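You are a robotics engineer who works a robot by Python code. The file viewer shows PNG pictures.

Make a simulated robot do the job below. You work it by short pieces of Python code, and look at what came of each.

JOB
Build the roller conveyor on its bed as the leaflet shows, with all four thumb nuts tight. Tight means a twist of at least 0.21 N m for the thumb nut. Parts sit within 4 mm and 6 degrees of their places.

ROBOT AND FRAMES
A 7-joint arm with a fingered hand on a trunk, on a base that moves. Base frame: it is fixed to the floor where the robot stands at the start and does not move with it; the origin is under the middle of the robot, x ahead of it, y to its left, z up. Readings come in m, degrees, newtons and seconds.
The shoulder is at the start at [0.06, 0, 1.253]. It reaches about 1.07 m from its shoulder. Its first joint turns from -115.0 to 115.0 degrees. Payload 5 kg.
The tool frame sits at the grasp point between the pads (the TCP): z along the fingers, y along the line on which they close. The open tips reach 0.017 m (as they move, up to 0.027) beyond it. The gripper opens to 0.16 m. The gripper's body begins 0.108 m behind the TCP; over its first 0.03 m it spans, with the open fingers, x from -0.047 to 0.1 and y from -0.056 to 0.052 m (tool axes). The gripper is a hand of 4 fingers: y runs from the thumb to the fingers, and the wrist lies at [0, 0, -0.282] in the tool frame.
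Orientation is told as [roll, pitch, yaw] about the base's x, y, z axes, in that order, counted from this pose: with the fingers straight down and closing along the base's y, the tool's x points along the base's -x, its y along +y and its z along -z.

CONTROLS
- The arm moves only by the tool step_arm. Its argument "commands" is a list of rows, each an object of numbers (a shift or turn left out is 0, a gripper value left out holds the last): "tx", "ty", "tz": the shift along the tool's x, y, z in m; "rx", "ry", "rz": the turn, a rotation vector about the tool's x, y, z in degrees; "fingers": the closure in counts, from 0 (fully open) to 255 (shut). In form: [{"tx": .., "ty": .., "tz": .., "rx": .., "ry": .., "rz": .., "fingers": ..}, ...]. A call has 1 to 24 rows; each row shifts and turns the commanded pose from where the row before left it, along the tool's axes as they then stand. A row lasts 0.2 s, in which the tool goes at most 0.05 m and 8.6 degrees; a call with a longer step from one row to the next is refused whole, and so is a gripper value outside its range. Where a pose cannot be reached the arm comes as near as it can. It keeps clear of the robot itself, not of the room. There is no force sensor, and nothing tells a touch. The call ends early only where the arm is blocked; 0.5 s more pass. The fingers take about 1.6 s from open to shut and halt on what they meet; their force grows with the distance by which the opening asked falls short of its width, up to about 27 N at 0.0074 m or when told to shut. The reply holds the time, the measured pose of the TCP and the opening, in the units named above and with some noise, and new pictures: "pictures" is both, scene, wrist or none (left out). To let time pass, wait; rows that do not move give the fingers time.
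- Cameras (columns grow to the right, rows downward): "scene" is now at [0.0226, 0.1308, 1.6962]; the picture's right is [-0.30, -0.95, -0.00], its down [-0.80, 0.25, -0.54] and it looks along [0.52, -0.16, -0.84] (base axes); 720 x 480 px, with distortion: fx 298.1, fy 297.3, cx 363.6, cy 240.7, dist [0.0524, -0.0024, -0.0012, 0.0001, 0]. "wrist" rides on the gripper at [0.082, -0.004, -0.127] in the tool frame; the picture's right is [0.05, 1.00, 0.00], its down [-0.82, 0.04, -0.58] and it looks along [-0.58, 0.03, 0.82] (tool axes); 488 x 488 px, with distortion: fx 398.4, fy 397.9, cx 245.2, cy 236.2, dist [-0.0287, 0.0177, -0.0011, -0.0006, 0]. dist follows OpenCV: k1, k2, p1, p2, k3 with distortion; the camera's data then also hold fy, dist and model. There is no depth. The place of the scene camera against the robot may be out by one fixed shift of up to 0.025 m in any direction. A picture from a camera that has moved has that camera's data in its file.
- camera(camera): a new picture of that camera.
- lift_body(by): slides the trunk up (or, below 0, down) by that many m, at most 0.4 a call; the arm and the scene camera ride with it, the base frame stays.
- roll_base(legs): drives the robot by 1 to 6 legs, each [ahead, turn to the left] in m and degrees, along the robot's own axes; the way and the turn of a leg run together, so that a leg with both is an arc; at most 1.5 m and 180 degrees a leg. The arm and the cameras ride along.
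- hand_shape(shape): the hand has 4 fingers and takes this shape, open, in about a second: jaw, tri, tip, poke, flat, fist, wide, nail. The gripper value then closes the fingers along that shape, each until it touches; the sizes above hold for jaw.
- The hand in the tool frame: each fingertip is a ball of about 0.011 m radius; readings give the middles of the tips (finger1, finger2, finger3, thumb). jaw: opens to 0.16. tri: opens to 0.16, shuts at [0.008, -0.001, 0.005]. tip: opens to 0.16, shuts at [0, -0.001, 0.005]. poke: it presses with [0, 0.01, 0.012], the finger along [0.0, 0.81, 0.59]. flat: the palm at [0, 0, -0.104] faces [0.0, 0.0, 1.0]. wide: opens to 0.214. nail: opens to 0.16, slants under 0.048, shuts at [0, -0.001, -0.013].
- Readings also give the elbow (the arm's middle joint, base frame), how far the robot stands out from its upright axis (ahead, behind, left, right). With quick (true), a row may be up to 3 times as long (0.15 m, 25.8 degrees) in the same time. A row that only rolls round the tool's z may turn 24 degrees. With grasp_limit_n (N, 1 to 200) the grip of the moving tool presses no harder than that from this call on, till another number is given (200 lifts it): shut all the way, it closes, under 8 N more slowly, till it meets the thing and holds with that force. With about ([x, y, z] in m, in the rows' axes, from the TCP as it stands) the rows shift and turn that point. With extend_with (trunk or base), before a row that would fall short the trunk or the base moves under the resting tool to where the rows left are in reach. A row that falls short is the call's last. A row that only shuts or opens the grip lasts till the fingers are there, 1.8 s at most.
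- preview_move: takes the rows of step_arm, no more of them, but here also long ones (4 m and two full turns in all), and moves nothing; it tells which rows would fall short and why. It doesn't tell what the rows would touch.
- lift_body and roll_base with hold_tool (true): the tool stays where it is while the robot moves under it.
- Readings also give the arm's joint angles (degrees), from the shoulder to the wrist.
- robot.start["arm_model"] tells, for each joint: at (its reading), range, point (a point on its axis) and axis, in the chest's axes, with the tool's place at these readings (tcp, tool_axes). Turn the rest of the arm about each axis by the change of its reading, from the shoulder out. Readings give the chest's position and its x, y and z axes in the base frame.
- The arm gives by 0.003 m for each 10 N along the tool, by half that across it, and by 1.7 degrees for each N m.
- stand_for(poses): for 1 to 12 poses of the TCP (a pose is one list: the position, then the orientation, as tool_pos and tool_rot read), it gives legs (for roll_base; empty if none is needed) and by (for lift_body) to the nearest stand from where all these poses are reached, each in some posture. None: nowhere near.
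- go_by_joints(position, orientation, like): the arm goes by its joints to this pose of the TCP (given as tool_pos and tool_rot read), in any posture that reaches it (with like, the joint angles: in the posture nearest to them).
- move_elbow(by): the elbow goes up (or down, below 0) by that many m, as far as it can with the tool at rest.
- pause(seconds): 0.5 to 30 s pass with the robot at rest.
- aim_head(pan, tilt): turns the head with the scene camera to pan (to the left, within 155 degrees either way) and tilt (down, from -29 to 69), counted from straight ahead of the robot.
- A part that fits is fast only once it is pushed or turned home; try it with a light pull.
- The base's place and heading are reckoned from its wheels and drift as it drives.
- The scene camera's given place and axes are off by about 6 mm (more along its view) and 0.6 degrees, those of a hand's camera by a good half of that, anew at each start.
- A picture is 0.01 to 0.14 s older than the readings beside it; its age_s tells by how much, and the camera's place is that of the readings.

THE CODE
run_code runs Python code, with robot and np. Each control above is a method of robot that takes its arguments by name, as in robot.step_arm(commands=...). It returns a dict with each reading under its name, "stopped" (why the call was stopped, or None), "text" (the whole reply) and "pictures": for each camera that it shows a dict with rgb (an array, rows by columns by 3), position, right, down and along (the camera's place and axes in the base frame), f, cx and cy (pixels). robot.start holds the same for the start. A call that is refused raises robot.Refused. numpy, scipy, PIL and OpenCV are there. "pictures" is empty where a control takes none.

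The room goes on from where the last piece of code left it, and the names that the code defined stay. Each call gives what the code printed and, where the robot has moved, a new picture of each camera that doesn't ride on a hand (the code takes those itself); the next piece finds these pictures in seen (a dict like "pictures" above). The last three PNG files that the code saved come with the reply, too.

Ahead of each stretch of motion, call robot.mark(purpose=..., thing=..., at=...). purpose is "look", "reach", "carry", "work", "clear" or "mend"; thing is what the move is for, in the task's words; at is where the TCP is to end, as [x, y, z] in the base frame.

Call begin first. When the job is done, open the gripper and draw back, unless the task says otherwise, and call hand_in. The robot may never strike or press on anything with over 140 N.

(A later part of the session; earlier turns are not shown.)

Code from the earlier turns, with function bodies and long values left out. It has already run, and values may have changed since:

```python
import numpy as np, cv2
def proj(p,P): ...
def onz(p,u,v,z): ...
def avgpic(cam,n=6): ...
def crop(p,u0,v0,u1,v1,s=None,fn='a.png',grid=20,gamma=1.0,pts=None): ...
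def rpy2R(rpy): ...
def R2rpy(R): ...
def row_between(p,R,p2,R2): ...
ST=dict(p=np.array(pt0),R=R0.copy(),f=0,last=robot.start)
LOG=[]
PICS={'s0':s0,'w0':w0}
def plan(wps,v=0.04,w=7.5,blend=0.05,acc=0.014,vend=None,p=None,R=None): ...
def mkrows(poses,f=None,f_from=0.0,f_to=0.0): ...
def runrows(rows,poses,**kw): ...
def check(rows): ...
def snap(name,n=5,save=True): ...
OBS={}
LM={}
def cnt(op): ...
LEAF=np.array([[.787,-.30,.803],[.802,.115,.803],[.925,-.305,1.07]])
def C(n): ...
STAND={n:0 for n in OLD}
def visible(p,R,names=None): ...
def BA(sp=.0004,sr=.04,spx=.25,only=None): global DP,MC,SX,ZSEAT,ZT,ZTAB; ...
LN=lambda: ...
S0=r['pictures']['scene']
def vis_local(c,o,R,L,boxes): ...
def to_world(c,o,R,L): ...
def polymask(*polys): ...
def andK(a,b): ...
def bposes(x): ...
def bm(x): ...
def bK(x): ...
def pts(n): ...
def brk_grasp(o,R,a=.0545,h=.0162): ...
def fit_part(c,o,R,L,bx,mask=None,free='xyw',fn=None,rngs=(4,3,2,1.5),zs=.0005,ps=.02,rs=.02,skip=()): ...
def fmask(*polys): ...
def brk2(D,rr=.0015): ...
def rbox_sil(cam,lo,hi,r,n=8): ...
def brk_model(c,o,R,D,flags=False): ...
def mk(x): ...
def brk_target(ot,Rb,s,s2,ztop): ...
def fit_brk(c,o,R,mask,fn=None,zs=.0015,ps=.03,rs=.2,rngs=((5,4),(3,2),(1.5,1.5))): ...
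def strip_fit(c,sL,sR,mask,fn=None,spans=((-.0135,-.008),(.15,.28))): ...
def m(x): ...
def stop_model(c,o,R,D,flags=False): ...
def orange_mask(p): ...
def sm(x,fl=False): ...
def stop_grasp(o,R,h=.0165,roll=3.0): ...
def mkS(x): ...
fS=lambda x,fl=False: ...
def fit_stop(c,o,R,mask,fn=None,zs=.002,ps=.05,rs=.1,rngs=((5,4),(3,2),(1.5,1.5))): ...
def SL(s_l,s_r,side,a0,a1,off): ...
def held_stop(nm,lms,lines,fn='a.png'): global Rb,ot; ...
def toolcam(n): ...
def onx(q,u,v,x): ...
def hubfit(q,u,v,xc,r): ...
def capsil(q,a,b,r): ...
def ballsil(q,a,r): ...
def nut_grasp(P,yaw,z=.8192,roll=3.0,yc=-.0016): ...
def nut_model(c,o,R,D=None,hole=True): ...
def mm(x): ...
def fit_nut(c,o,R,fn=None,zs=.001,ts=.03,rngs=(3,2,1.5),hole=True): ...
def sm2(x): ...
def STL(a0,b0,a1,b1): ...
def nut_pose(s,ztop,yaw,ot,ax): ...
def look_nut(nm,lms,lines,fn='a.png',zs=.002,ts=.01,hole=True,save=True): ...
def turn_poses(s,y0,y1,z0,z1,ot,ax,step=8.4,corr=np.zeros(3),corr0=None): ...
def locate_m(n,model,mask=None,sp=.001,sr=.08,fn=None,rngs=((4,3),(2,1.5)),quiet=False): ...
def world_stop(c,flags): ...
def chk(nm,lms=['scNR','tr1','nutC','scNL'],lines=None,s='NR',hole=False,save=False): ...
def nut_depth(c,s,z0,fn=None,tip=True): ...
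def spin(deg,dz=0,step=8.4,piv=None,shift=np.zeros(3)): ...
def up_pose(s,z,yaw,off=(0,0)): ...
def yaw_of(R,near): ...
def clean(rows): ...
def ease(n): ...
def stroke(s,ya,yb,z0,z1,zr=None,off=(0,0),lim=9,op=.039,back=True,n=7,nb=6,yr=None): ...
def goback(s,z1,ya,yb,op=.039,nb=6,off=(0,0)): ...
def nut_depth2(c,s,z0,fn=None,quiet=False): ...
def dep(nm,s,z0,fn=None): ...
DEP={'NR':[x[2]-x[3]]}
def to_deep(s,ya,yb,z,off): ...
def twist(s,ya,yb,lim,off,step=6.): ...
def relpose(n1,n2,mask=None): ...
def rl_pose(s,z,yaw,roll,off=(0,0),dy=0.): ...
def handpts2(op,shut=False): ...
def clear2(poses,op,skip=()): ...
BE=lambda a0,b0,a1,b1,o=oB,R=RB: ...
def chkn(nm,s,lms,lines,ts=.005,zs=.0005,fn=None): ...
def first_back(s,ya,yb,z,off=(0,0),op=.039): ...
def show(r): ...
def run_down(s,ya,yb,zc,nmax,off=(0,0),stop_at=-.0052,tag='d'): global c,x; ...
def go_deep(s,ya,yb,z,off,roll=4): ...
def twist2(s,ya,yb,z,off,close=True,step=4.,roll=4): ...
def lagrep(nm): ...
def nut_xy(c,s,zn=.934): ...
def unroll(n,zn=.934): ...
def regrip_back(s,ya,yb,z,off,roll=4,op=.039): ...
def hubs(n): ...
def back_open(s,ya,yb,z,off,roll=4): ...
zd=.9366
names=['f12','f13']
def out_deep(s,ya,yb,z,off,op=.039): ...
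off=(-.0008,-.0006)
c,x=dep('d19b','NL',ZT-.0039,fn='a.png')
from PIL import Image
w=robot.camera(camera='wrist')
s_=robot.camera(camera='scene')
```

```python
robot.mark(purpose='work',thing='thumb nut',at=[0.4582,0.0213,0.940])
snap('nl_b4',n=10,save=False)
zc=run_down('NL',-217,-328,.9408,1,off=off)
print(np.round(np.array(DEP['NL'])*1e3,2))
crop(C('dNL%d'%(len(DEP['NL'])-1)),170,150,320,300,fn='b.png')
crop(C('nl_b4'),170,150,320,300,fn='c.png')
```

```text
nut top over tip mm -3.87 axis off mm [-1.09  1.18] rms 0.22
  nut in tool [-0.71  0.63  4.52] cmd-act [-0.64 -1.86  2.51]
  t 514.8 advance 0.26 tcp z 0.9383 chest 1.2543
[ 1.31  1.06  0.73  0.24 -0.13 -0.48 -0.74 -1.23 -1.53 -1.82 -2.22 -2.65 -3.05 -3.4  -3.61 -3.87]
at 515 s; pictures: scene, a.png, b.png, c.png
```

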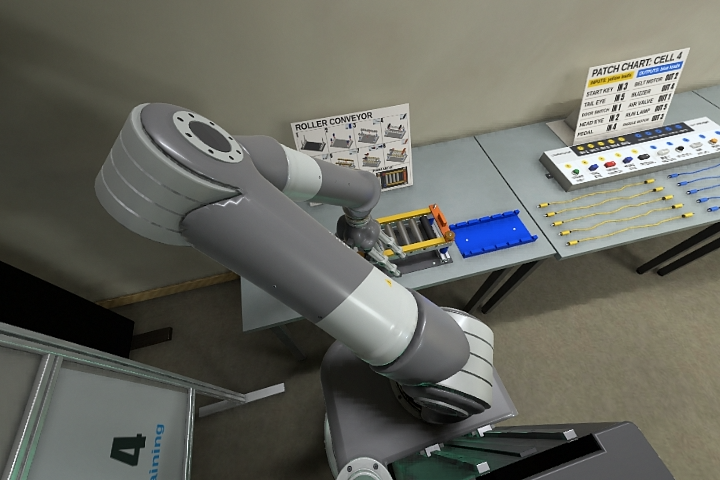

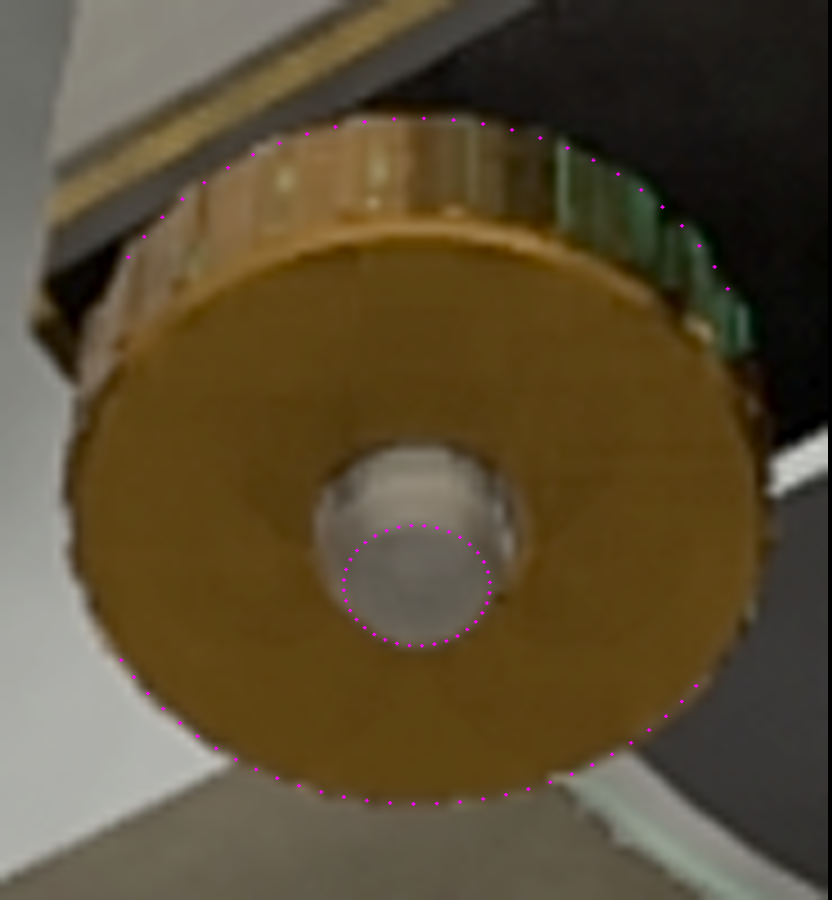

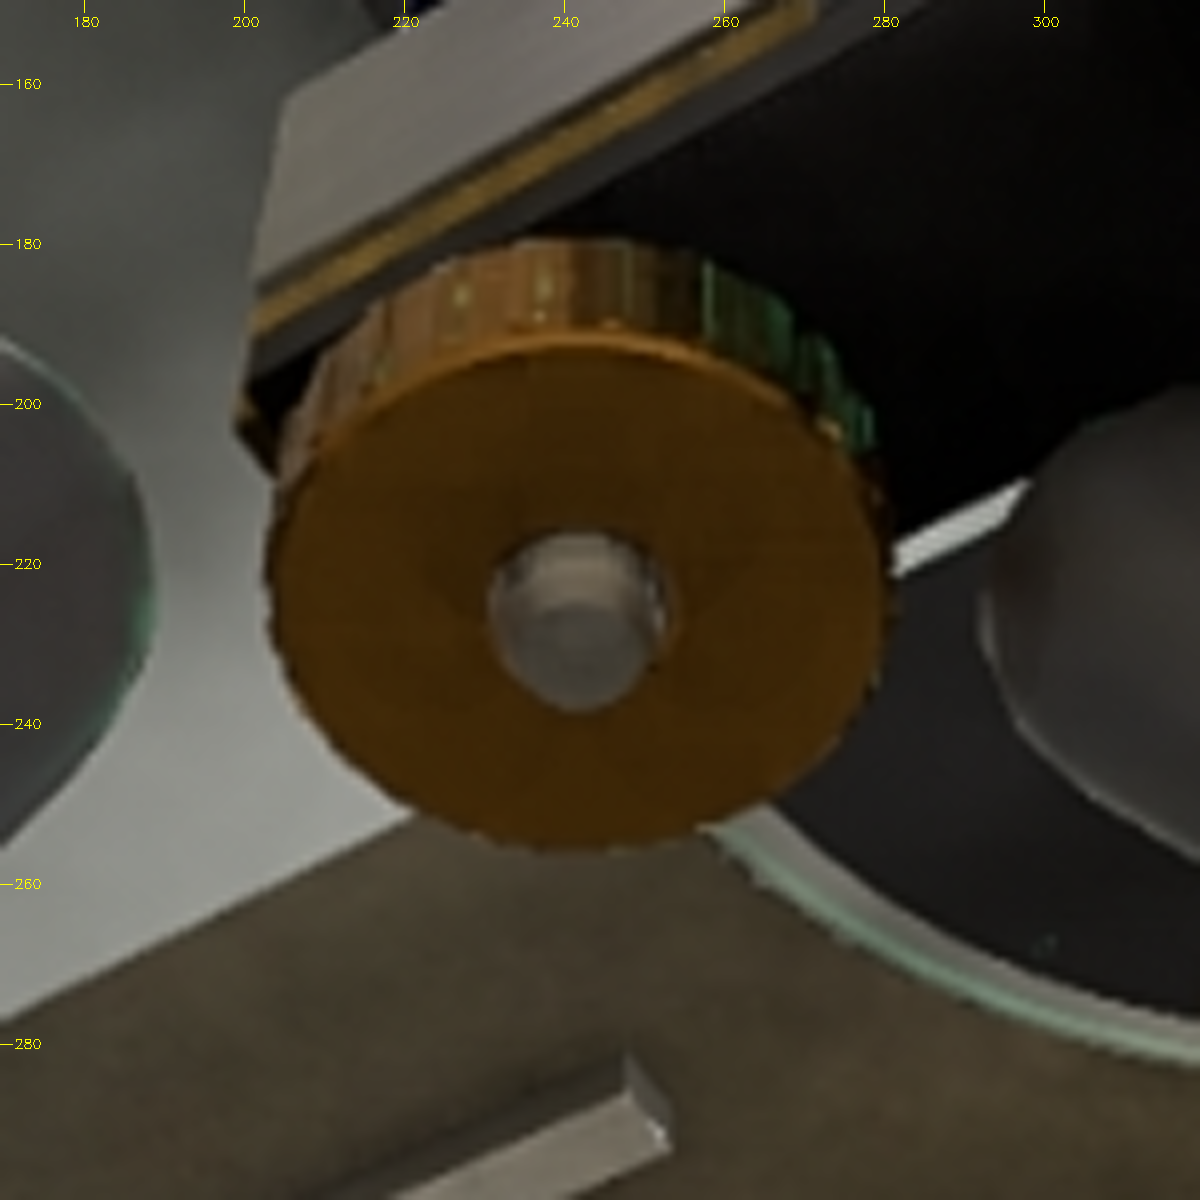

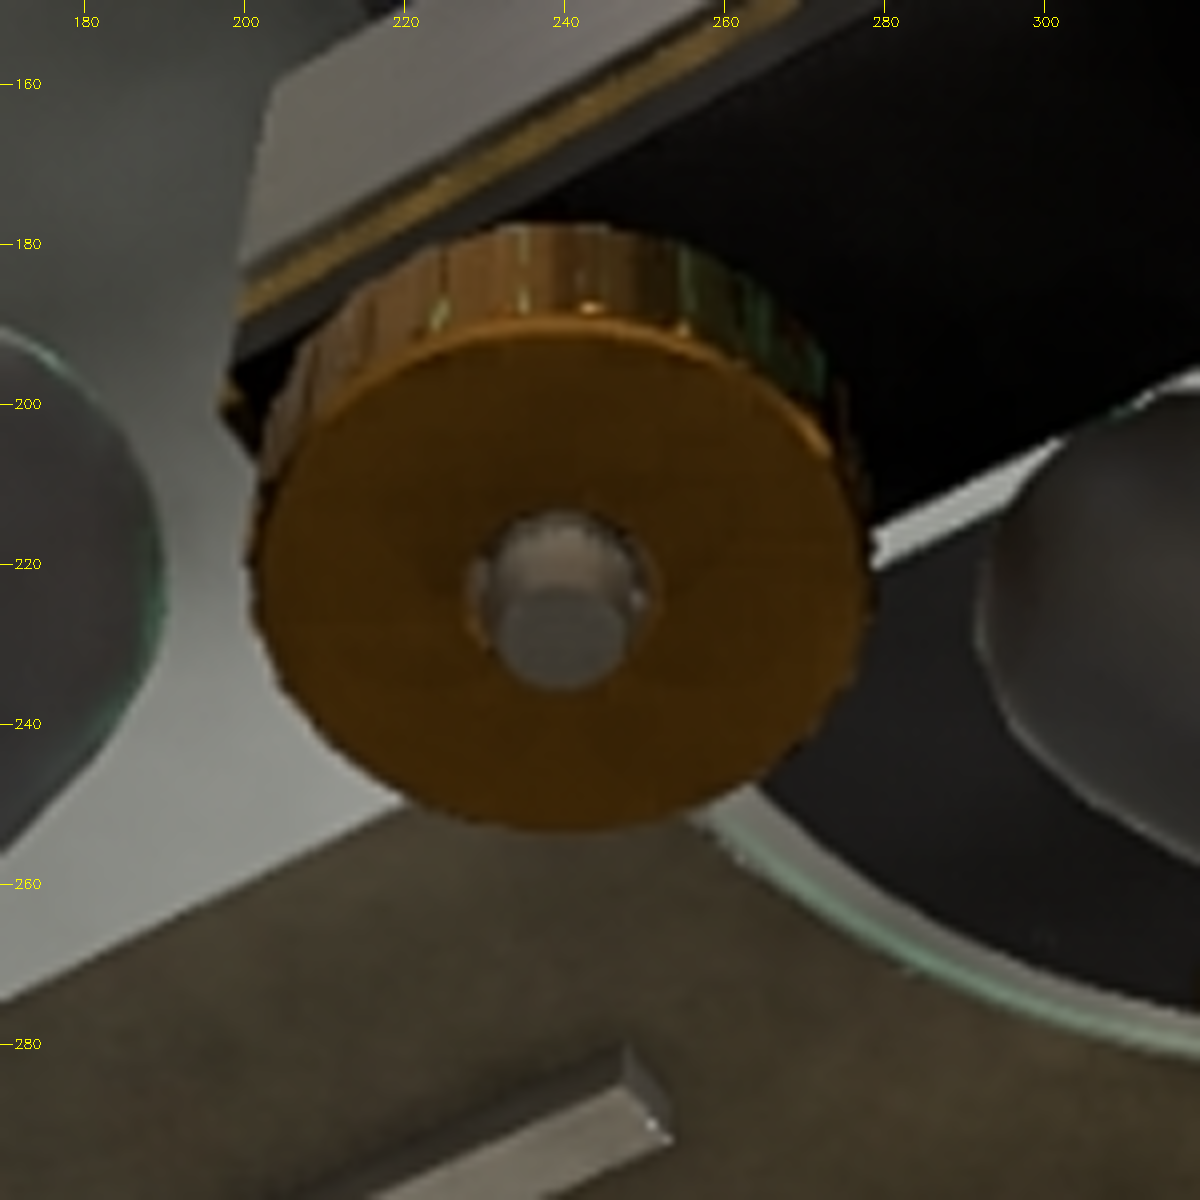

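```python
NUT='NL';AZ0=-217+180
nm='dNL%d'%(len(DEP['NL'])-1)
snap('nl_af',n=12,save=False)
names=[n for n in PICS if 'NL' in n or n.startswith('nl') or n.startswith('t')][-25:]
print(names)
for n in ['nl_b4','nl_af']:
    x=nut_depth(C(n),'NL',ZT-.0038)
ims=[unroll(n) for n in ['dNL12','dNL13','nl_b4','nl_af']]
Image.fromarray(np.vstack(ims)).save('a.png')
print(list(PICS)[-20:])
```

```text
['t18c', 't18d', 't18e', 't18f', 't18g', 't18h', 't18i', 't18j', 't18k', 't19a', 'dNL2', 'dNL3', 'dNL4', 'dNL5', 'dNL6', 'dNL7', 'dNL8', 'dNL9', 'dNL10', 'dNL11', 'dNL12', 'dNL13', 'nl_b4', 'dNL15', 'nl_af']
nut top over tip mm -3.6 axis off mm [-0.4   1.24] rms 0.24
nut top over tip mm -3.87 axis off mm [-1.09  1.18] rms 0.22
['f1', 'f2', 'f3', 'f4', 'f5', 'f6', 'f7', 'f8', 'f9', 'f10', 'f11', 'f12', 'f13', 'f14', 'f15', 'f16', 'd19b', 'nl_b4', 'dNL15', 'nl_af']
at 515 s; pictures: a.png
```

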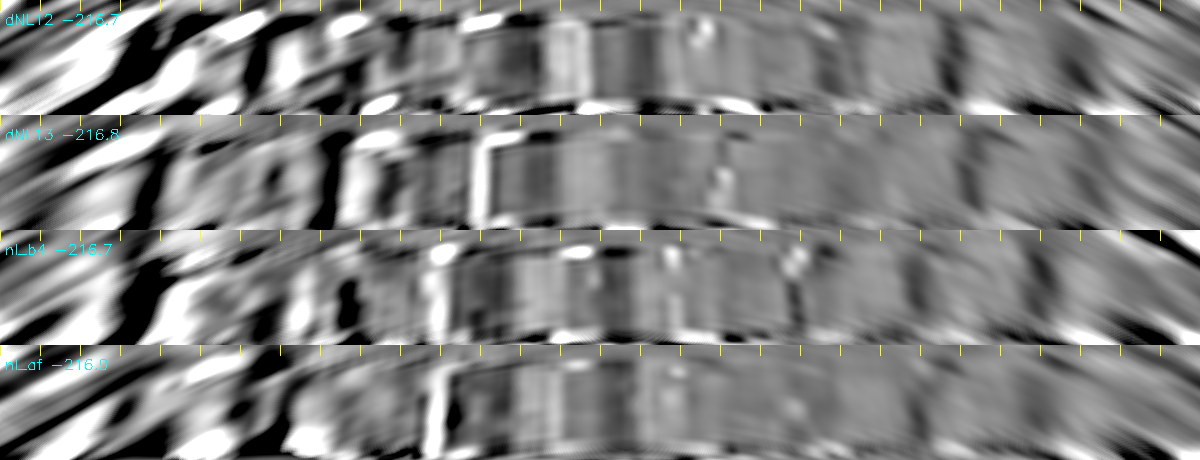

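```python
robot.mark(purpose='work',thing='thumb nut',at=[0.4582,0.0213,0.935])
print(ST['p'],zc)
r=go_deep('NL',-217,-247,.9366,off)
c=lagrep('g0')
print(clear2([(c['tcp'],c['Rt'])],.039,skip=('NL',)))
x=nut_xy(c,'NL');print('nut in tool',((x-c['tcp'])@c['Rt']*1e3).round(2))
Image.fromarray(c['rgb']).resize((976,976),Image.BICUBIC).save('a.png')
```

```text
[0.4574 0.0207 0.9408] 0.9414
g0 act-cmd rpy [-0.24  0.33 -0.09] pos mm [ 0.13  1.83 -1.52] z 0.9351 open 0.0408
{'NR': 0.217, 'FR': 0.241, 'FL': 0.075, 'leaf': 0.325, 'stop': 0.2054, 'fin': 0.2138, 'redP': 0.0626, 'redC': 0.0778, 'bluP': 0.0048, 'bluC': 0.0247, 'conv': -0.0, 'bed': 0.0795}
nut in tool [0.06 0.43 1.11]
at 516 s; pictures: scene, a.png
```

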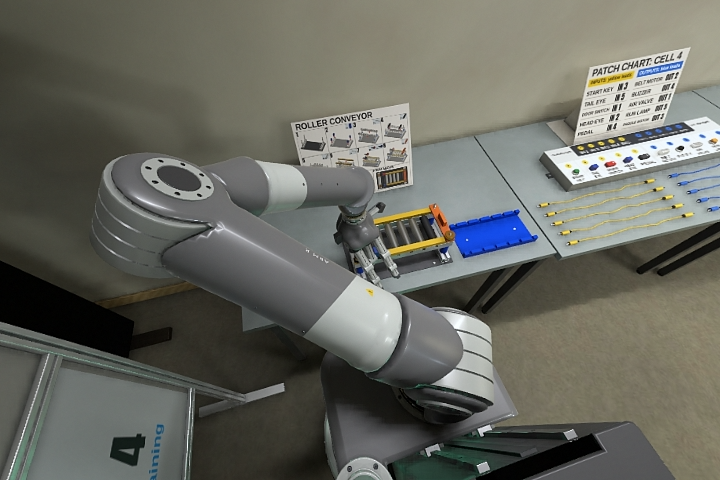

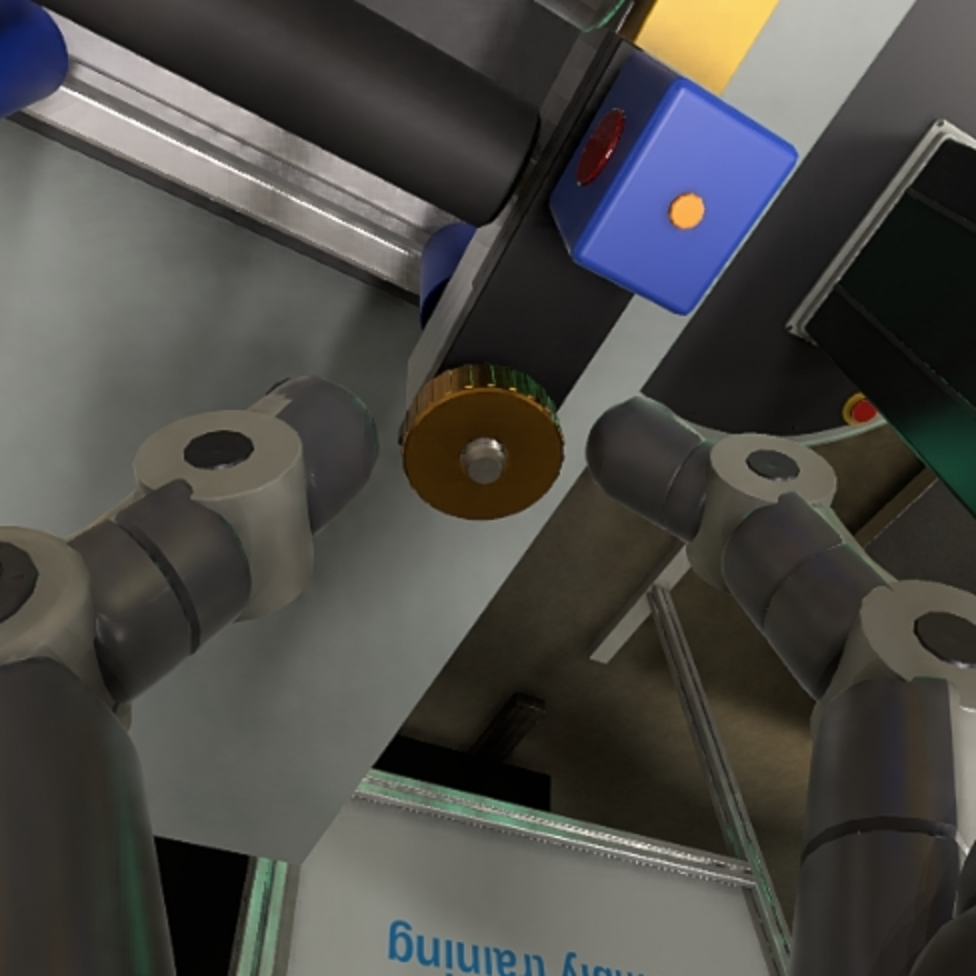

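```python
AZ0=-255+180
r=twist2('NL',-247,-253,.9366,off,close=True,step=3);lagrep('g1')
r=twist2('NL',-253,-259,.9366,off,close=False,step=3);lagrep('g2')
r=twist2('NL',-259,-265,.9366,off,close=False,step=3);lagrep('g3')
Image.fromarray(np.vstack([unroll(n) for n in ['g0','g1','g2','g3']])).save('a.png')
```

```text
g1 act-cmd rpy [-0.2   0.23  0.54] pos mm [-0.32  1.32 -2.32] z 0.9343 open 0.0255
g2 act-cmd rpy [-0.21  0.24  0.68] pos mm [-0.26  0.78 -2.72] z 0.9339 open 0.0255
g3 act-cmd rpy [-0.15  0.26  0.58] pos mm [-0.4   1.21 -2.28] z 0.9343 open 0.0255
at 520 s; pictures: scene, a.png
```

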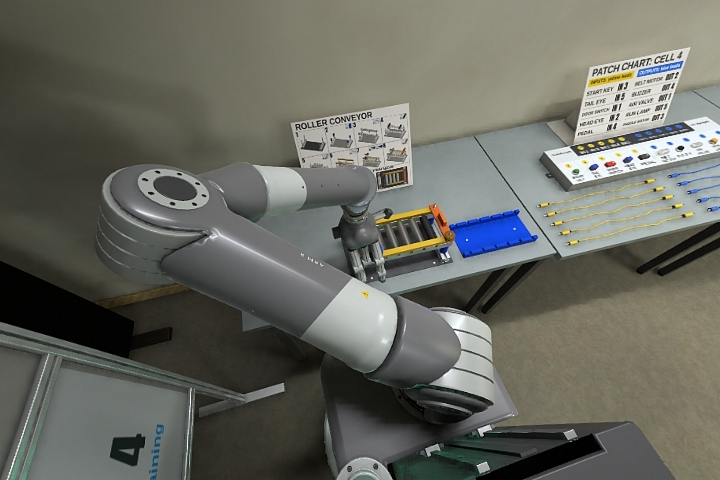

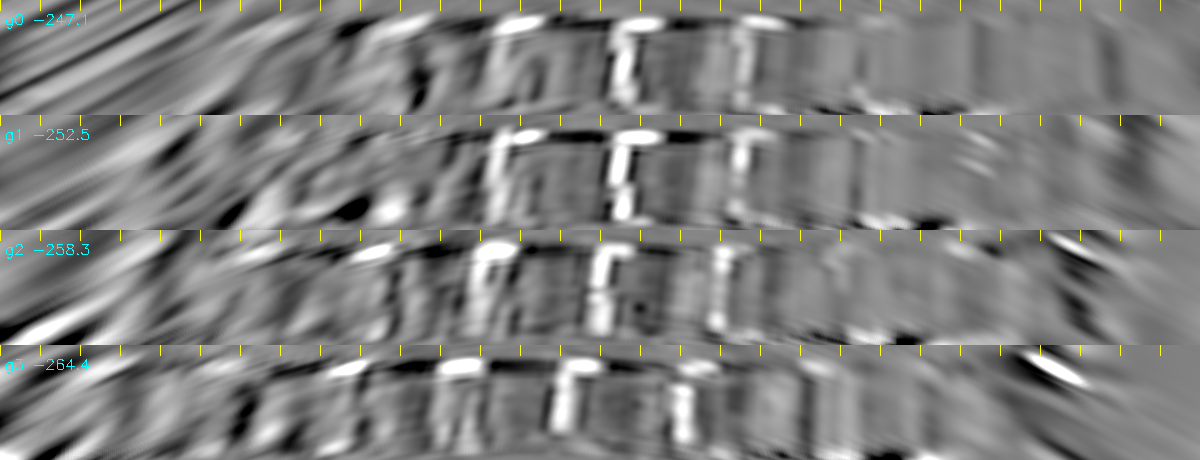

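```python
AZ0=-270+180
r=twist2('NL',-265,-271,.9366,off,close=False,step=3);lagrep('g4')
r=twist2('NL',-271,-277,.9366,off,close=False,step=3);lagrep('g5')
r=twist2('NL',-277,-283,.9366,off,close=False,step=3);lagrep('g6')
Image.fromarray(np.vstack([unroll(n) for n in ['g2','g3','g4','g5','g6']])).save('a.png')
Image.fromarray(C('g6')['rgb']).resize((976,976),Image.BICUBIC).save('b.png')
```

```text
g4 act-cmd rpy [-0.35  0.21  0.68] pos mm [ 0.03  0.9  -2.65] z 0.934 open 0.0255
g5 act-cmd rpy [-0.35  0.22  0.76] pos mm [ 0.65  0.11 -2.51] z 0.9341 open 0.0259
g6 act-cmd rpy [-0.39  0.25  0.22] pos mm [-1.29 -1.3  -2.72] z 0.9339 open 0.0254
at 522 s; pictures: scene, a.png, b.png
```

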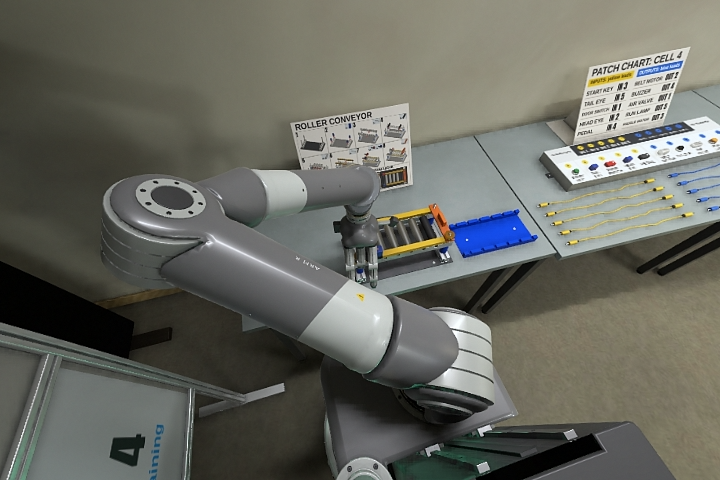

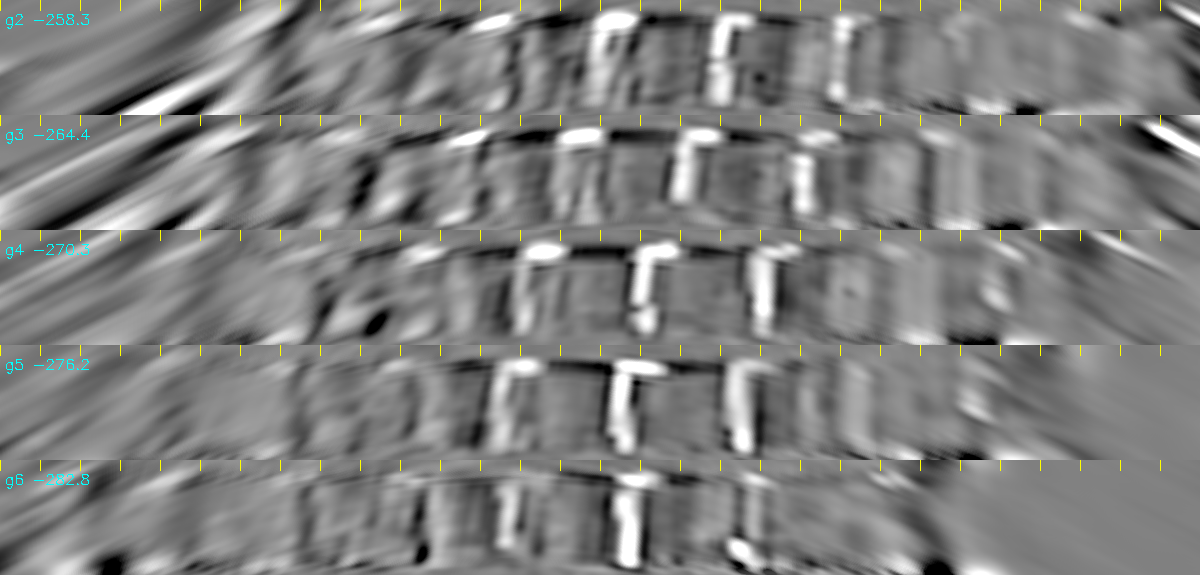

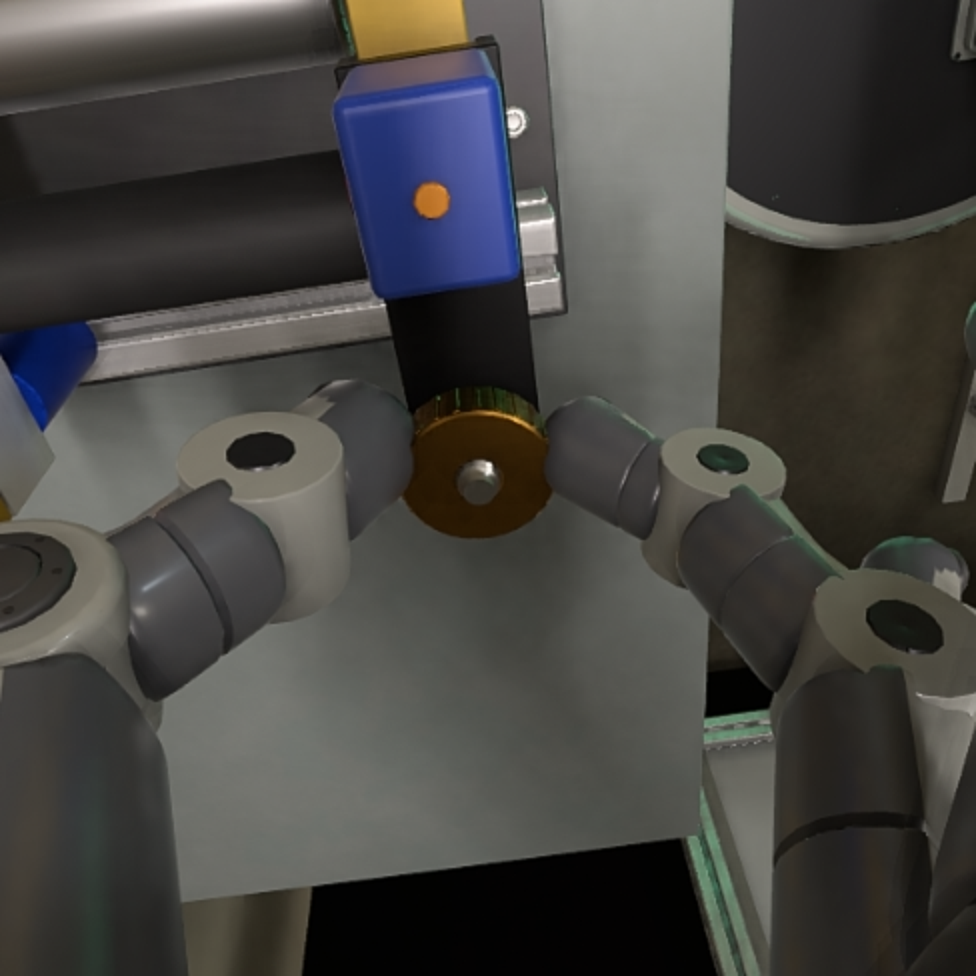

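```python
def lagof(n):
    p=PICS[n];c=C(n);e=R2rpy(c['Rt'])-R2rpy(p['cmd'][1]);e=(e+180)%360-180
    return round(yaw_of(p['cmd'][1],-200),1),e.round(2),p['rd']['opening'],p['rd']['joint angles'][-1],((c['tcp']-p['cmd'][0])*1e3).round(1)
for n in list(PICS)[-45:]:
    print(n,*lagof(n))
```

```text
e10 -200.0 [-0.24  0.27  0.73] 0.0253 21.9 [ 2.9  0.6 -1.8]
e11 -199.6 [0. 0. 0.] 0.0428 22.2 [0. 0. 0.]
w19 -214.2 [0. 0. 0.] 0.0428 84.5 [0. 0. 0.]
k19 -214.0 [-0.03  0.24 -0.11] 0.0384 85.7 [0.4 0.6 2. ]
g19 -214.0 [-0.07  0.28 -0.15] 0.027 85.7 [0.6 0.6 1.4]
h19 -217.0 [0. 0. 0.] 0.0261 71.4 [0. 0. 0.]
i19 -217.0 [ 0.05 -0.06 -0.12] 0.0261 70.9 [ 0.8  0.4 -0.3]
j19 -217.0 [ 0.02 -0.01 -0.1 ] 0.0261 70.1 [1.1 0.  0.1]
j19b -217.0 [ 0.01  0.02 -0.07] 0.0261 69.2 [0.5 0.1 1.4]
t19a -327.0 [-0.09 -0.07 -0.19] 0.026 155.0 [0.9 0.6 2. ]
d19a -217.0 [-0.07  0.02  0.26] 0.0402 60.8 [1.3 0.8 2. ]
dNL2 -217.0 [-0.    0.05  0.29] 0.0386 60.1 [-0.4  0.5  1.4]
dNL3 -217.0 [0.08 0.1  0.35] 0.0376 60.2 [0.8 0.7 0.7]
dNL4 -217.0 [-0.14  0.16  0.22] 0.0377 59.8 [0.8 1.2 0.1]
dNL5 -217.0 [-0.19  0.15 -0.06] 0.0386 59.6 [1.  1.  0.1]
dNL6 -217.0 [-0.09  0.23 -0.03] 0.0369 59.3 [ 0.3  0.5 -0.6]
dNL7 -217.0 [-0.26  0.17  0.38] 0.0396 58.7 [-0.2  1.   0.1]
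dNL8 -217.0 [0.05 0.05 0.01] 0.0388 59.4 [ 0.3  0.2 -0.5]
dNL9 -217.0 [0.01 0.17 0.03] 0.0389 59.5 [ 0.4  0.4 -1.3]
dNL10 -217.0 [ 0.   -0.01  0.4 ] 0.0381 59.0 [ 1.5  1.2 -0.7]
dNL11 -217.0 [0.03 0.02 0.22] 0.0392 59.0 [ 1.   0.9 -1. ]
dNL12 -217.0 [-0.31  0.06  0.26] 0.0381 58.3 [-0.5  1.  -1.5]
dNL13 -217.0 [-0.09 -0.01  0.17] 0.039 58.4 [ 0.4  0.7 -0.8]
f0 -246.0 [-0.15  0.18 -0.1 ] 0.039 87.3 [ 0.1  2.5 -1.9]
f1 -278.0 [-0.31  0.13 -0.2 ] 0.0248 112.1 [ 0.4  1.3 -2.8]
f2 -286.0 [-0.31  0.17 -0.08] 0.0248 118.5 [ 1.   2.4 -2.7]
f3 -296.0 [-0.26 -0.08  0.28] 0.0247 125.9 [ 0.8  1.8 -2.8]
f4 -248.0 [-0.06 -0.13 -0.1 ] 0.0391 88.3 [-0.4  1.4 -1.5]
f5 -256.0 [-0.21 -0.18  0.1 ] 0.0257 94.3 [ 0.3  1.5 -2.1]
f6 -263.0 [-0.2  -0.16  0.24] 0.0256 99.6 [ 0.9  1.  -2.4]
f7 -270.0 [-0.12 -0.19  0.13] 0.0254 105.2 [ 0.4  1.1 -1.4]
f8 -277.0 [-0.14 -0.04 -0.03] 0.0254 111.1 [ 1.1  1.5 -2.2]
f9 -284.0 [-0.09  0.01 -0.2 ] 0.0254 116.8 [ 1.1  1.7 -2.2]
f10 -291.0 [-0.05  0.02 -0.12] 0.0254 122.3 [ 0.4  1.7 -2.5]
f11 -298.0 [-0.05  0.05 -0.09] 0.0254 127.9 [ 1.1  2.2 -2.3]
f12 -298.0 [-0.03  0.07 -0.1 ] 0.0399 128.0 [ 0.4  2.  -1.6]
f13 -249.0 [-0.22  0.07  0.02] 0.04 89.0 [ 1.9  1.  -1.4]
f14 -261.0 [-0.36 -0.04  0.1 ] 0.0257 98.1 [ 1.3  0.8 -2.3]
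f15 -273.0 [-0.36  0.05  0.29] 0.0257 107.4 [ 0.7  0.5 -2.2]
f16 -285.0 [-0.07  0.1   0.18] 0.0258 117.3 [ 0.6  0.7 -2.5]
d19b -217.0 [-0.09  0.03  0.27] 0.039 56.2 [ 1.1  1.1 -0.8]
nl_b4 -217.0 [-0.09  0.03  0.27] 0.039 56.2 [ 1.1  1.1 -0.8]
dNL15 -217.0 [-0.07  0.11  0.14] 0.0408 56.2 [ 0.6  1.9 -2.5]
nl_af -217.0 [-0.07  0.11  0.14] 0.0408 56.2 [ 0.6  1.9 -2.5]
g0 -247.0 [-0.24  0.33 -0.09] 0.0408 86.3 [ 0.1  1.8 -1.5]
at 522 s; pictures: none, as the robot has not moved
```

```python
P=[]
for nm,yw in(('nutA',-50),('nutB',-75)):
    p,R=nut_grasp(LM[nm],yw,z=.819,yc=-.0005);P.append(list(p)+list(R2rpy(R)));P.append(list(p+[0,0,.17])+list(R2rpy(R)))
for s,yws in(('FL',(-37,-147)),('FR',(58,-62))):
    for yw in yws:P.append([LM[s][0],LM[s][1],.94,0,0,yw])
P=[[float(a) for a in q] for q in P]
print(robot.stand_for(poses=P)['text'])
# wall and table
sc=avgpic('scene',4)
print([k for k in PICS if 'scene' in k or k.startswith('s')])
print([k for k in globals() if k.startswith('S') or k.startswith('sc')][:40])
print([l for l in LOG if 'robot x, y, heading' in l and 'ended' in l][:2])
import re
xs=sorted({re.search(r'robot x, y, heading: \[([-\d.]+)',l).group(1)[:4] for l in LOG if 'robot x, y, heading' in l});print(xs)
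```

```text
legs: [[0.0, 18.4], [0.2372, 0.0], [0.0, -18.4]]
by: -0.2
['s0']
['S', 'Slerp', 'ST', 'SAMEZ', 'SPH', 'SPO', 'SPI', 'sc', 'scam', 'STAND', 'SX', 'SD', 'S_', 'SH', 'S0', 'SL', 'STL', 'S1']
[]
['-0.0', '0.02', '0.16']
at 522 s; pictures: scene
```

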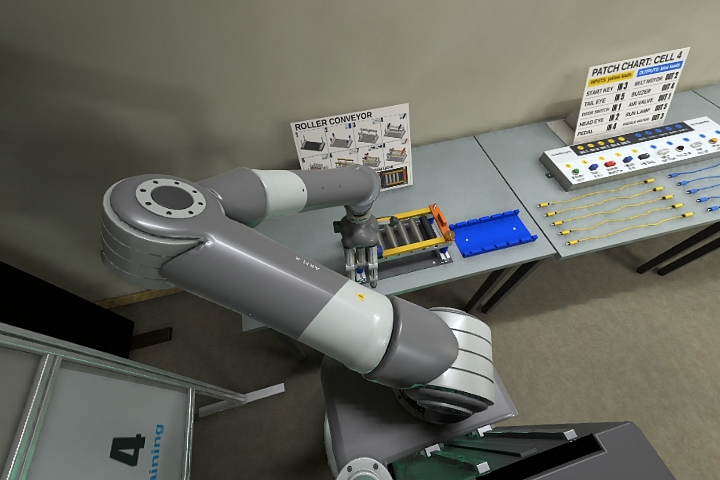

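```python
def prev_seq(poses):
    p,R=ST['p'],ST['R'];rows=[]
    for q,Q in poses:rows.append(row_between(p,R,q,Q));p,R=q,Q
    return robot.preview_move(commands=rows)['text']
for d in(.145,.16):
  sh=np.array([d,0,0])
  for nm,yw in(('nutB',-75),('nutA',-50),('nutA',-75),('nutA',0)):
    p,R=nut_grasp(LM[nm],yw,z=.819,yc=-.0005)
    seq=[(np.array([.457,.02,1.0]),rpy2R([0,0,-250])),(np.array([.6,.12,1.0]),rpy2R([0,0,-160])),(p-sh+[-.03,0,.13],R),(p-sh+[0,0,.05],R),(p-sh,R)]
    print(d,nm,yw,prev_seq(seq))
print(S0.keys() if isinstance(S0,dict) else S0)
print([ (n,STAND[n]) for n in STAND][::12])
```

```text
0.145 nutB -75 every row is in reach
fingertips at the last pose, as now bent (base frame): [[0.828, 0.278, 0.819], [0.763, 0.23, 0.813], [0.843, 0.22, 0.818], [0.72, 0.218, 0.813]]
0.145 nutA -50 every row is in reach
fingertips at the last pose, as now bent (base frame): [[0.863, 0.277, 0.819], [0.825, 0.206, 0.813], [0.901, 0.231, 0.818], [0.79, 0.177, 0.814]]
0.145 nutA -75 every row is in reach
fingertips at the last pose, as now bent (base frame): [[0.894, 0.246, 0.819], [0.829, 0.198, 0.813], [0.909, 0.188, 0.818], [0.786, 0.186, 0.814]]
0.145 nutA 0 every row is in reach
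fingertips at the last pose, as now bent (base frame): [[0.779, 0.288, 0.819], [0.809, 0.213, 0.813], [0.839, 0.288, 0.818], [0.809, 0.168, 0.814]]
0.16 nutB -75 every row is in reach
fingertips at the last pose, as now bent (base frame): [[0.813, 0.278, 0.819], [0.748, 0.23, 0.813], [0.828, 0.22, 0.818], [0.705, 0.218, 0.813]]
0.16 nutA -50 every row is in reach
fingertips at the last pose, as now bent (base frame): [[0.848, 0.277, 0.819], [0.81, 0.206, 0.813], [0.887, 0.231, 0.818], [0.775, 0.177, 0.814]]
0.16 nutA -75 every row is in reach
fingertips at the last pose, as now bent (base frame): [[0.879, 0.246, 0.819], [0.814, 0.198, 0.813], [0.894, 0.188, 0.818], [0.771, 0.186, 0.814]]
0.16 nutA 0 every row is in reach
fingertips at the last pose, as now bent (base frame): [[0.764, 0.288, 0.819], [0.794, 0.213, 0.813], [0.824, 0.288, 0.818], [0.794, 0.168, 0.814]]
dict_keys(['position', 'right', 'down', 'along', 'f', 'cx', 'cy', 'fy', 'dist', 'model', 'age_s', 'rgb'])
[('j1', 0), ('m0', 0), ('j4', 1), ('g6', 2), ('h8', 2), ('j12', 2), ('g11', 2), ('i14', 2), ('j16', 2), ('t18a', 2), ('j19b', 2)]
at 522 s; pictures: scene
```

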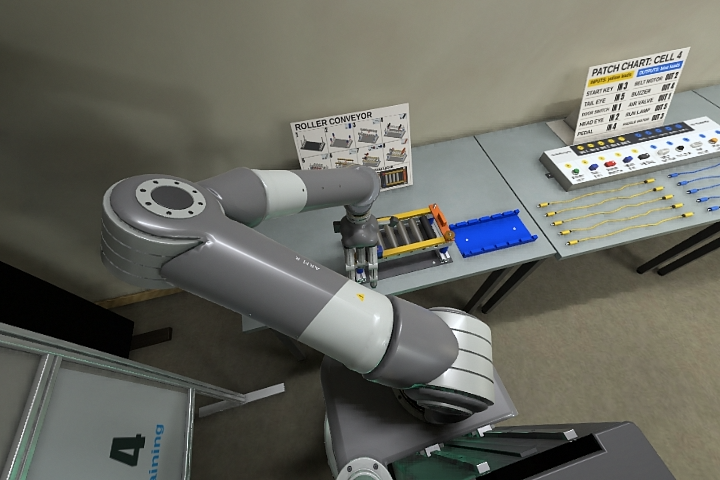

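```python
for n in ['g0','g1','g2','g3','g4','g5','g6']+['f%d'%i for i in range(17)]+['e%d'%i for i in range(12)]:
    o=[k[1] for k in OBS if k[0]==n]
    if o or n in DP:print(n,STAND.get(n),o,np.round(DP.get(n,np.zeros(6))*np.r_[[1e3]*3,[57.3]*3],2))
pts=[proj(S0,P_) for P_ in [LM['nutA'],LM['nutB'],[1.0,.2,.8],[1.05,.2,.8],[1.1,.2,.8],[1.15,.2,.8],[1.0,.3,.8],[1.05,.3,.8],[1.1,.3,.8],LEAF[1],LEAF[1]+LEAF[2]-LEAF[0]]]
print(np.round(pts))
crop(S0,180,70,400,230,fn='a.png',pts=pts)
```

```text
[[281. 182.]
 [276. 196.]
 [278. 177.]
 [276. 169.]
 [274. 161.]
 [273. 153.]
 [253. 182.]
 [252. 174.]
 [250. 166.]
 [308. 208.]
 [288. 125.]]
at 522 s; pictures: a.png
```

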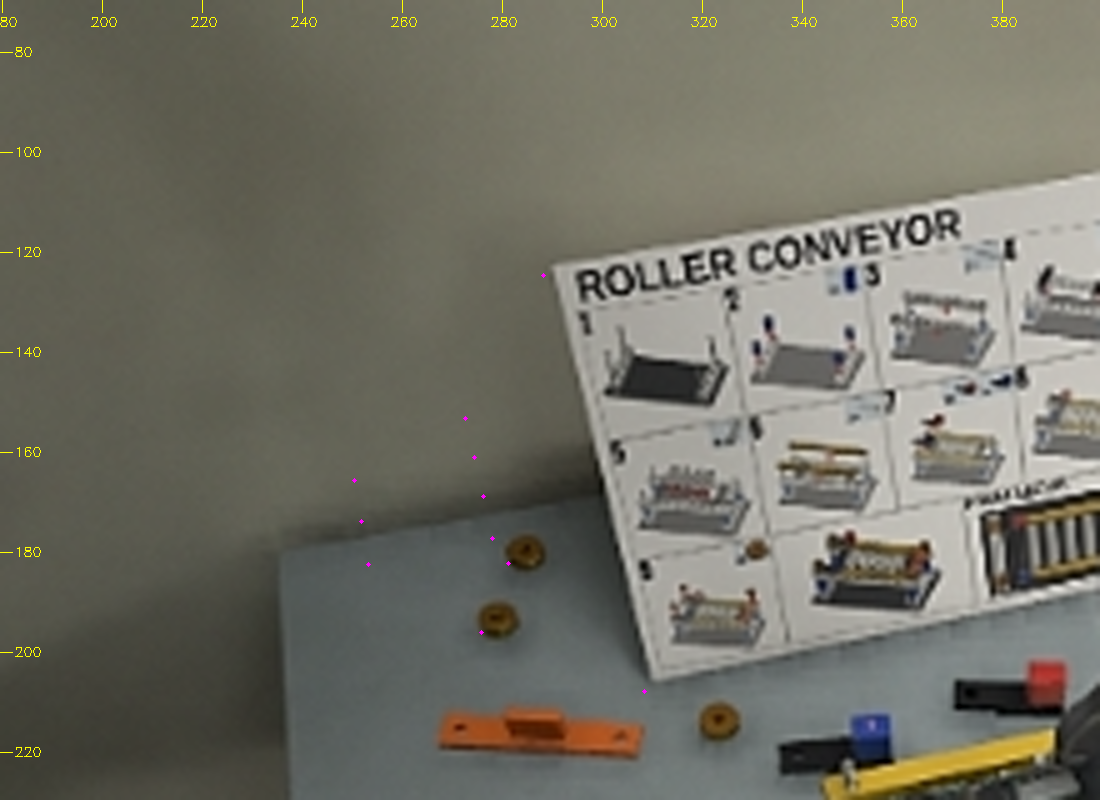

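```python
print([(k[0],STAND.get(k[0])) for k in OBS if k[1]=='nutA'],[(k[0]) for k in OBS if k[1]=='nutB'])
crop(sc,60,240,280,340,fn='a.png',gamma=.6)
ns=[k[0] for k in OBS if k[1]=='nutA']
Image.fromarray(np.hstack([PICS[n]['rgb'] for n in ns[-3:]])).save('b.png')
```

```text
[('h2', 0), ('w1', 0), ('w3', 1)] ['h2', 'w1', 'w17']
at 522 s; pictures: a.png, b.png
```

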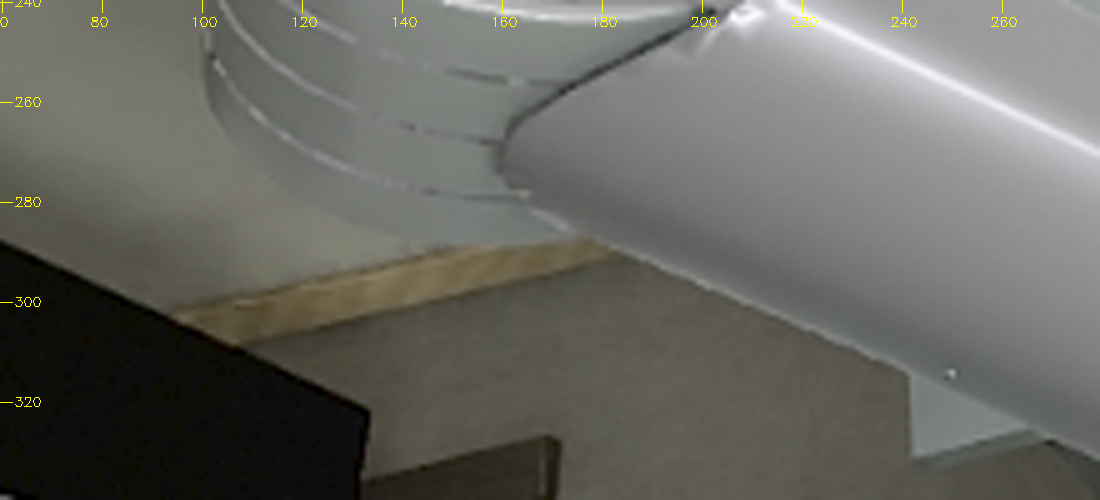

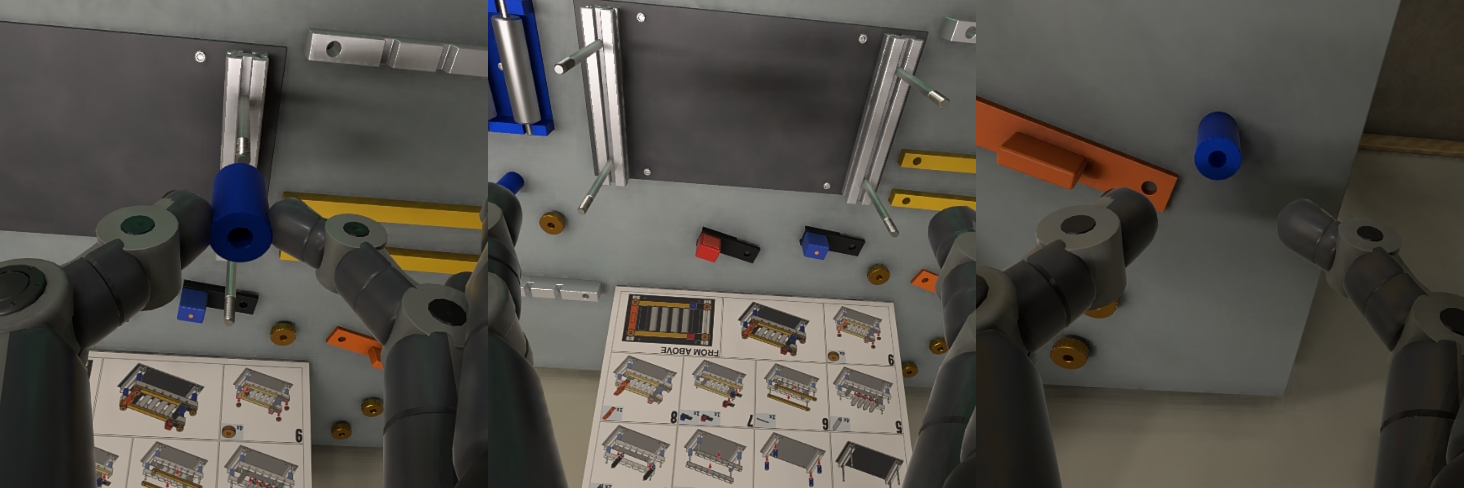

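```python
c=C('w3');crop(c,300,100,488,200,fn='a.png',gamma=.6);crop(c,0,300,340,488,fn='b.png',gamma=.7)
print('scene floor line',onz(sc,108,308.5,0).round(3),onz(sc,183,291.3,0).round(3))
print('table back edge',onz(c,306,395,.7995).round(3),onz(c,50,381,.7995).round(3))
print('w3 skirting',onz(c,392,136,0).round(3),onz(c,485,143,0).round(3), c['position'])
c=C('w1');print('table back edge w1',onz(c,30,367,.7995).round(3),onz(c,100,372,.7995).round(3))
c=C('h2');print('leaf corners h2',onz(c,309,362,.803).round(3))
```

```text
scene floor line [1.085 1.337 0.   ] [1.068 0.945 0.   ]
table back edge [1.022 0.384 0.8  ] [1.011 0.136 0.8  ]
w3 skirting [1.051 0.72  0.   ] [1.058 0.98  0.   ] [0.6704 0.3084 1.0271]
table back edge w1 [ 0.995 -0.502  0.8  ] [ 1.002 -0.378  0.8  ]
leaf corners h2 [0.798 0.121 0.803]
at 522 s; pictures: a.png, b.png
```

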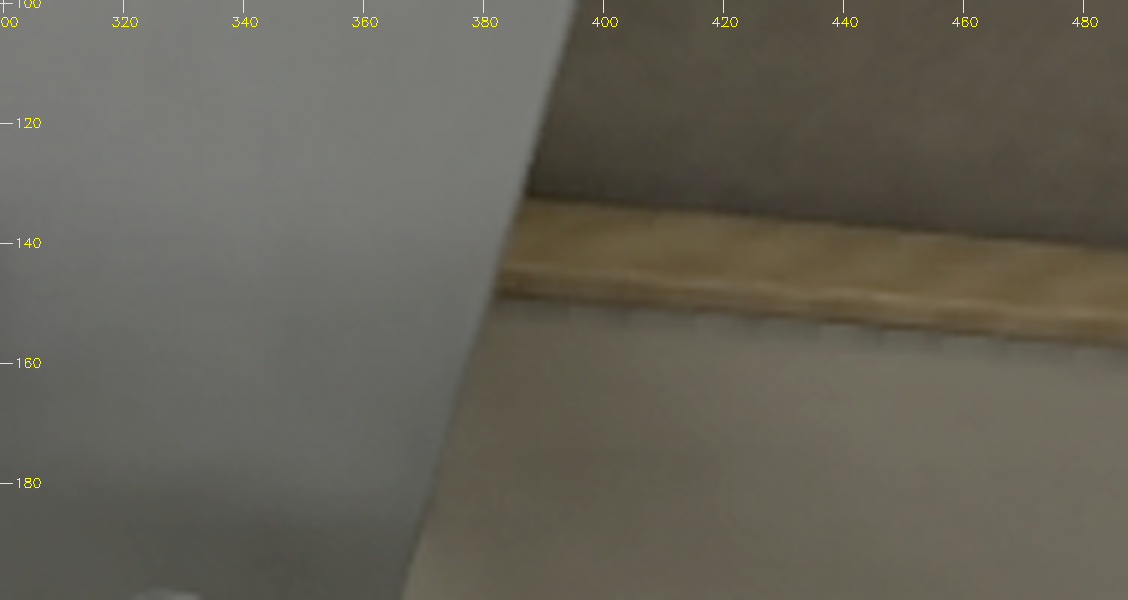

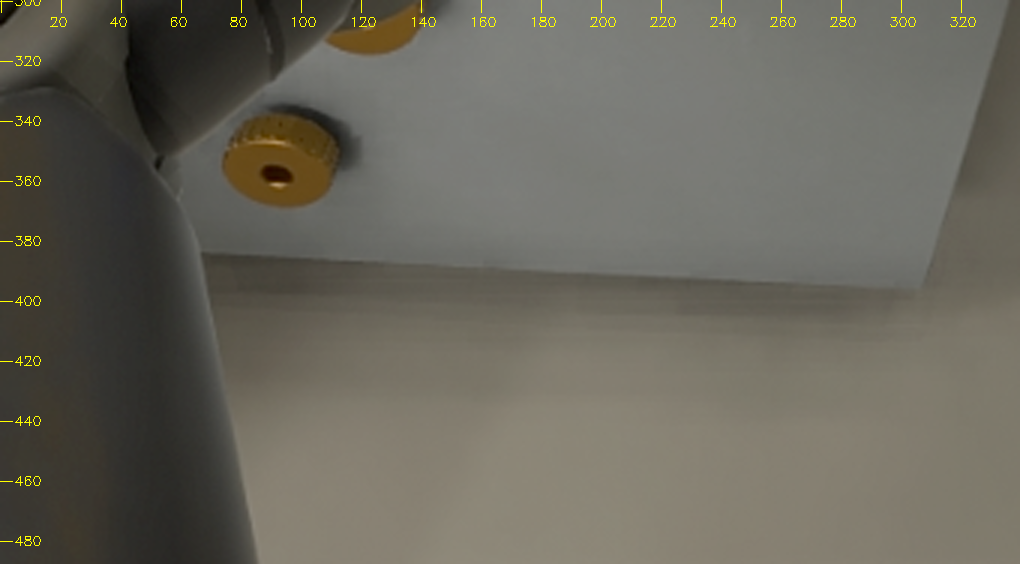

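```python
robot.mark(purpose='clear',thing='thumb nut',at=[0.46,0.025,1.02])
p0,R0_=ST['p'].copy(),ST['R'].copy()
ps=[(p0,R0_)]+plan([(np.array([.4575,.021,.97]),rpy2R([1,0,-252])),(np.array([.462,.03,1.02]),rpy2R([0,0,-218]))],v=.02,w=8.3,acc=.02,blend=.02)
rows=clean(mkrows(ps));rows[0]=dict(fingers=cnt(.038));ST['f']=cnt(.038)
print(len(rows),check(rows));print(clear2(ps,.038,skip=('NL',)));print([round(q[0][2],3) for q in ps])
r=runrows(rows,ps)
snap('v20a',n=6);print(visible(ST['p'],ST['R']))
print(r['text'])
```

```text
10 every row is in reach
fingertips at the last pose, as now bent (base frame): [[0.427, -0.062, 1.014], [0.45, 0.015, 1.012], [0.38, -0.025, 1.013], [0.478, 0.051, 1.015]]
{'NR': 0.193, 'FR': 0.228, 'FL': 0.071, 'leaf': 0.324, 'stop': 0.1909, 'fin': 0.2004, 'redP': 0.0598, 'redC': 0.0486, 'bluP': 0.0071, 'bluC': 0.0291, 'conv': 0.0014, 'bed': 0.0809}
[np.float64(0.937), np.float64(0.941), np.float64(0.95), np.float64(0.959), np.float64(0.968), np.float64(0.978), np.float64(0.99), np.float64(1.002), np.float64(1.014), np.float64(1.02)]
['NL', 'scNL', 'led', 'y2R']
clock: 525.0
tool_pos: [0.4621, 0.031, 1.0168]
tool_rot: [-0.1, 0.1, 142.2]
opening: 0.0381
shape: tip
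fingertips: [[0.0299, 0.1207, -0.0104], [-0.0001, 0.0288, 0.0056], [-0.0302, 0.124, -0.0146], [-0.0003, -0.0321, 0.0038]]
joint angles: [-68.4, 40.6, -73.8, 133.4, 40.6, 57.2, 67.7]
elbow: [0.2166, 0.2271, 1.5389]
joints allow a turn about the tool's z of: [160.0, -340.0]
trunk travel left (down, up): [-0.862, 0.128]
robot x, y, heading: [0.0248, -0.0019, -0.1]
stands out: [0.531, 0.302, 0.345, 0.345]
chest position: [0.0233, 0.0014, 1.2519]
chest axes: [[1.0, -0.0037, 0.0001], [0.0037, 1.0, 0.0001], [-0.0001, -0.0001, 1.0]]
head pan, tilt: [-17.3, 57.2]
at 525 s; pictures: scene, v20a.png
```

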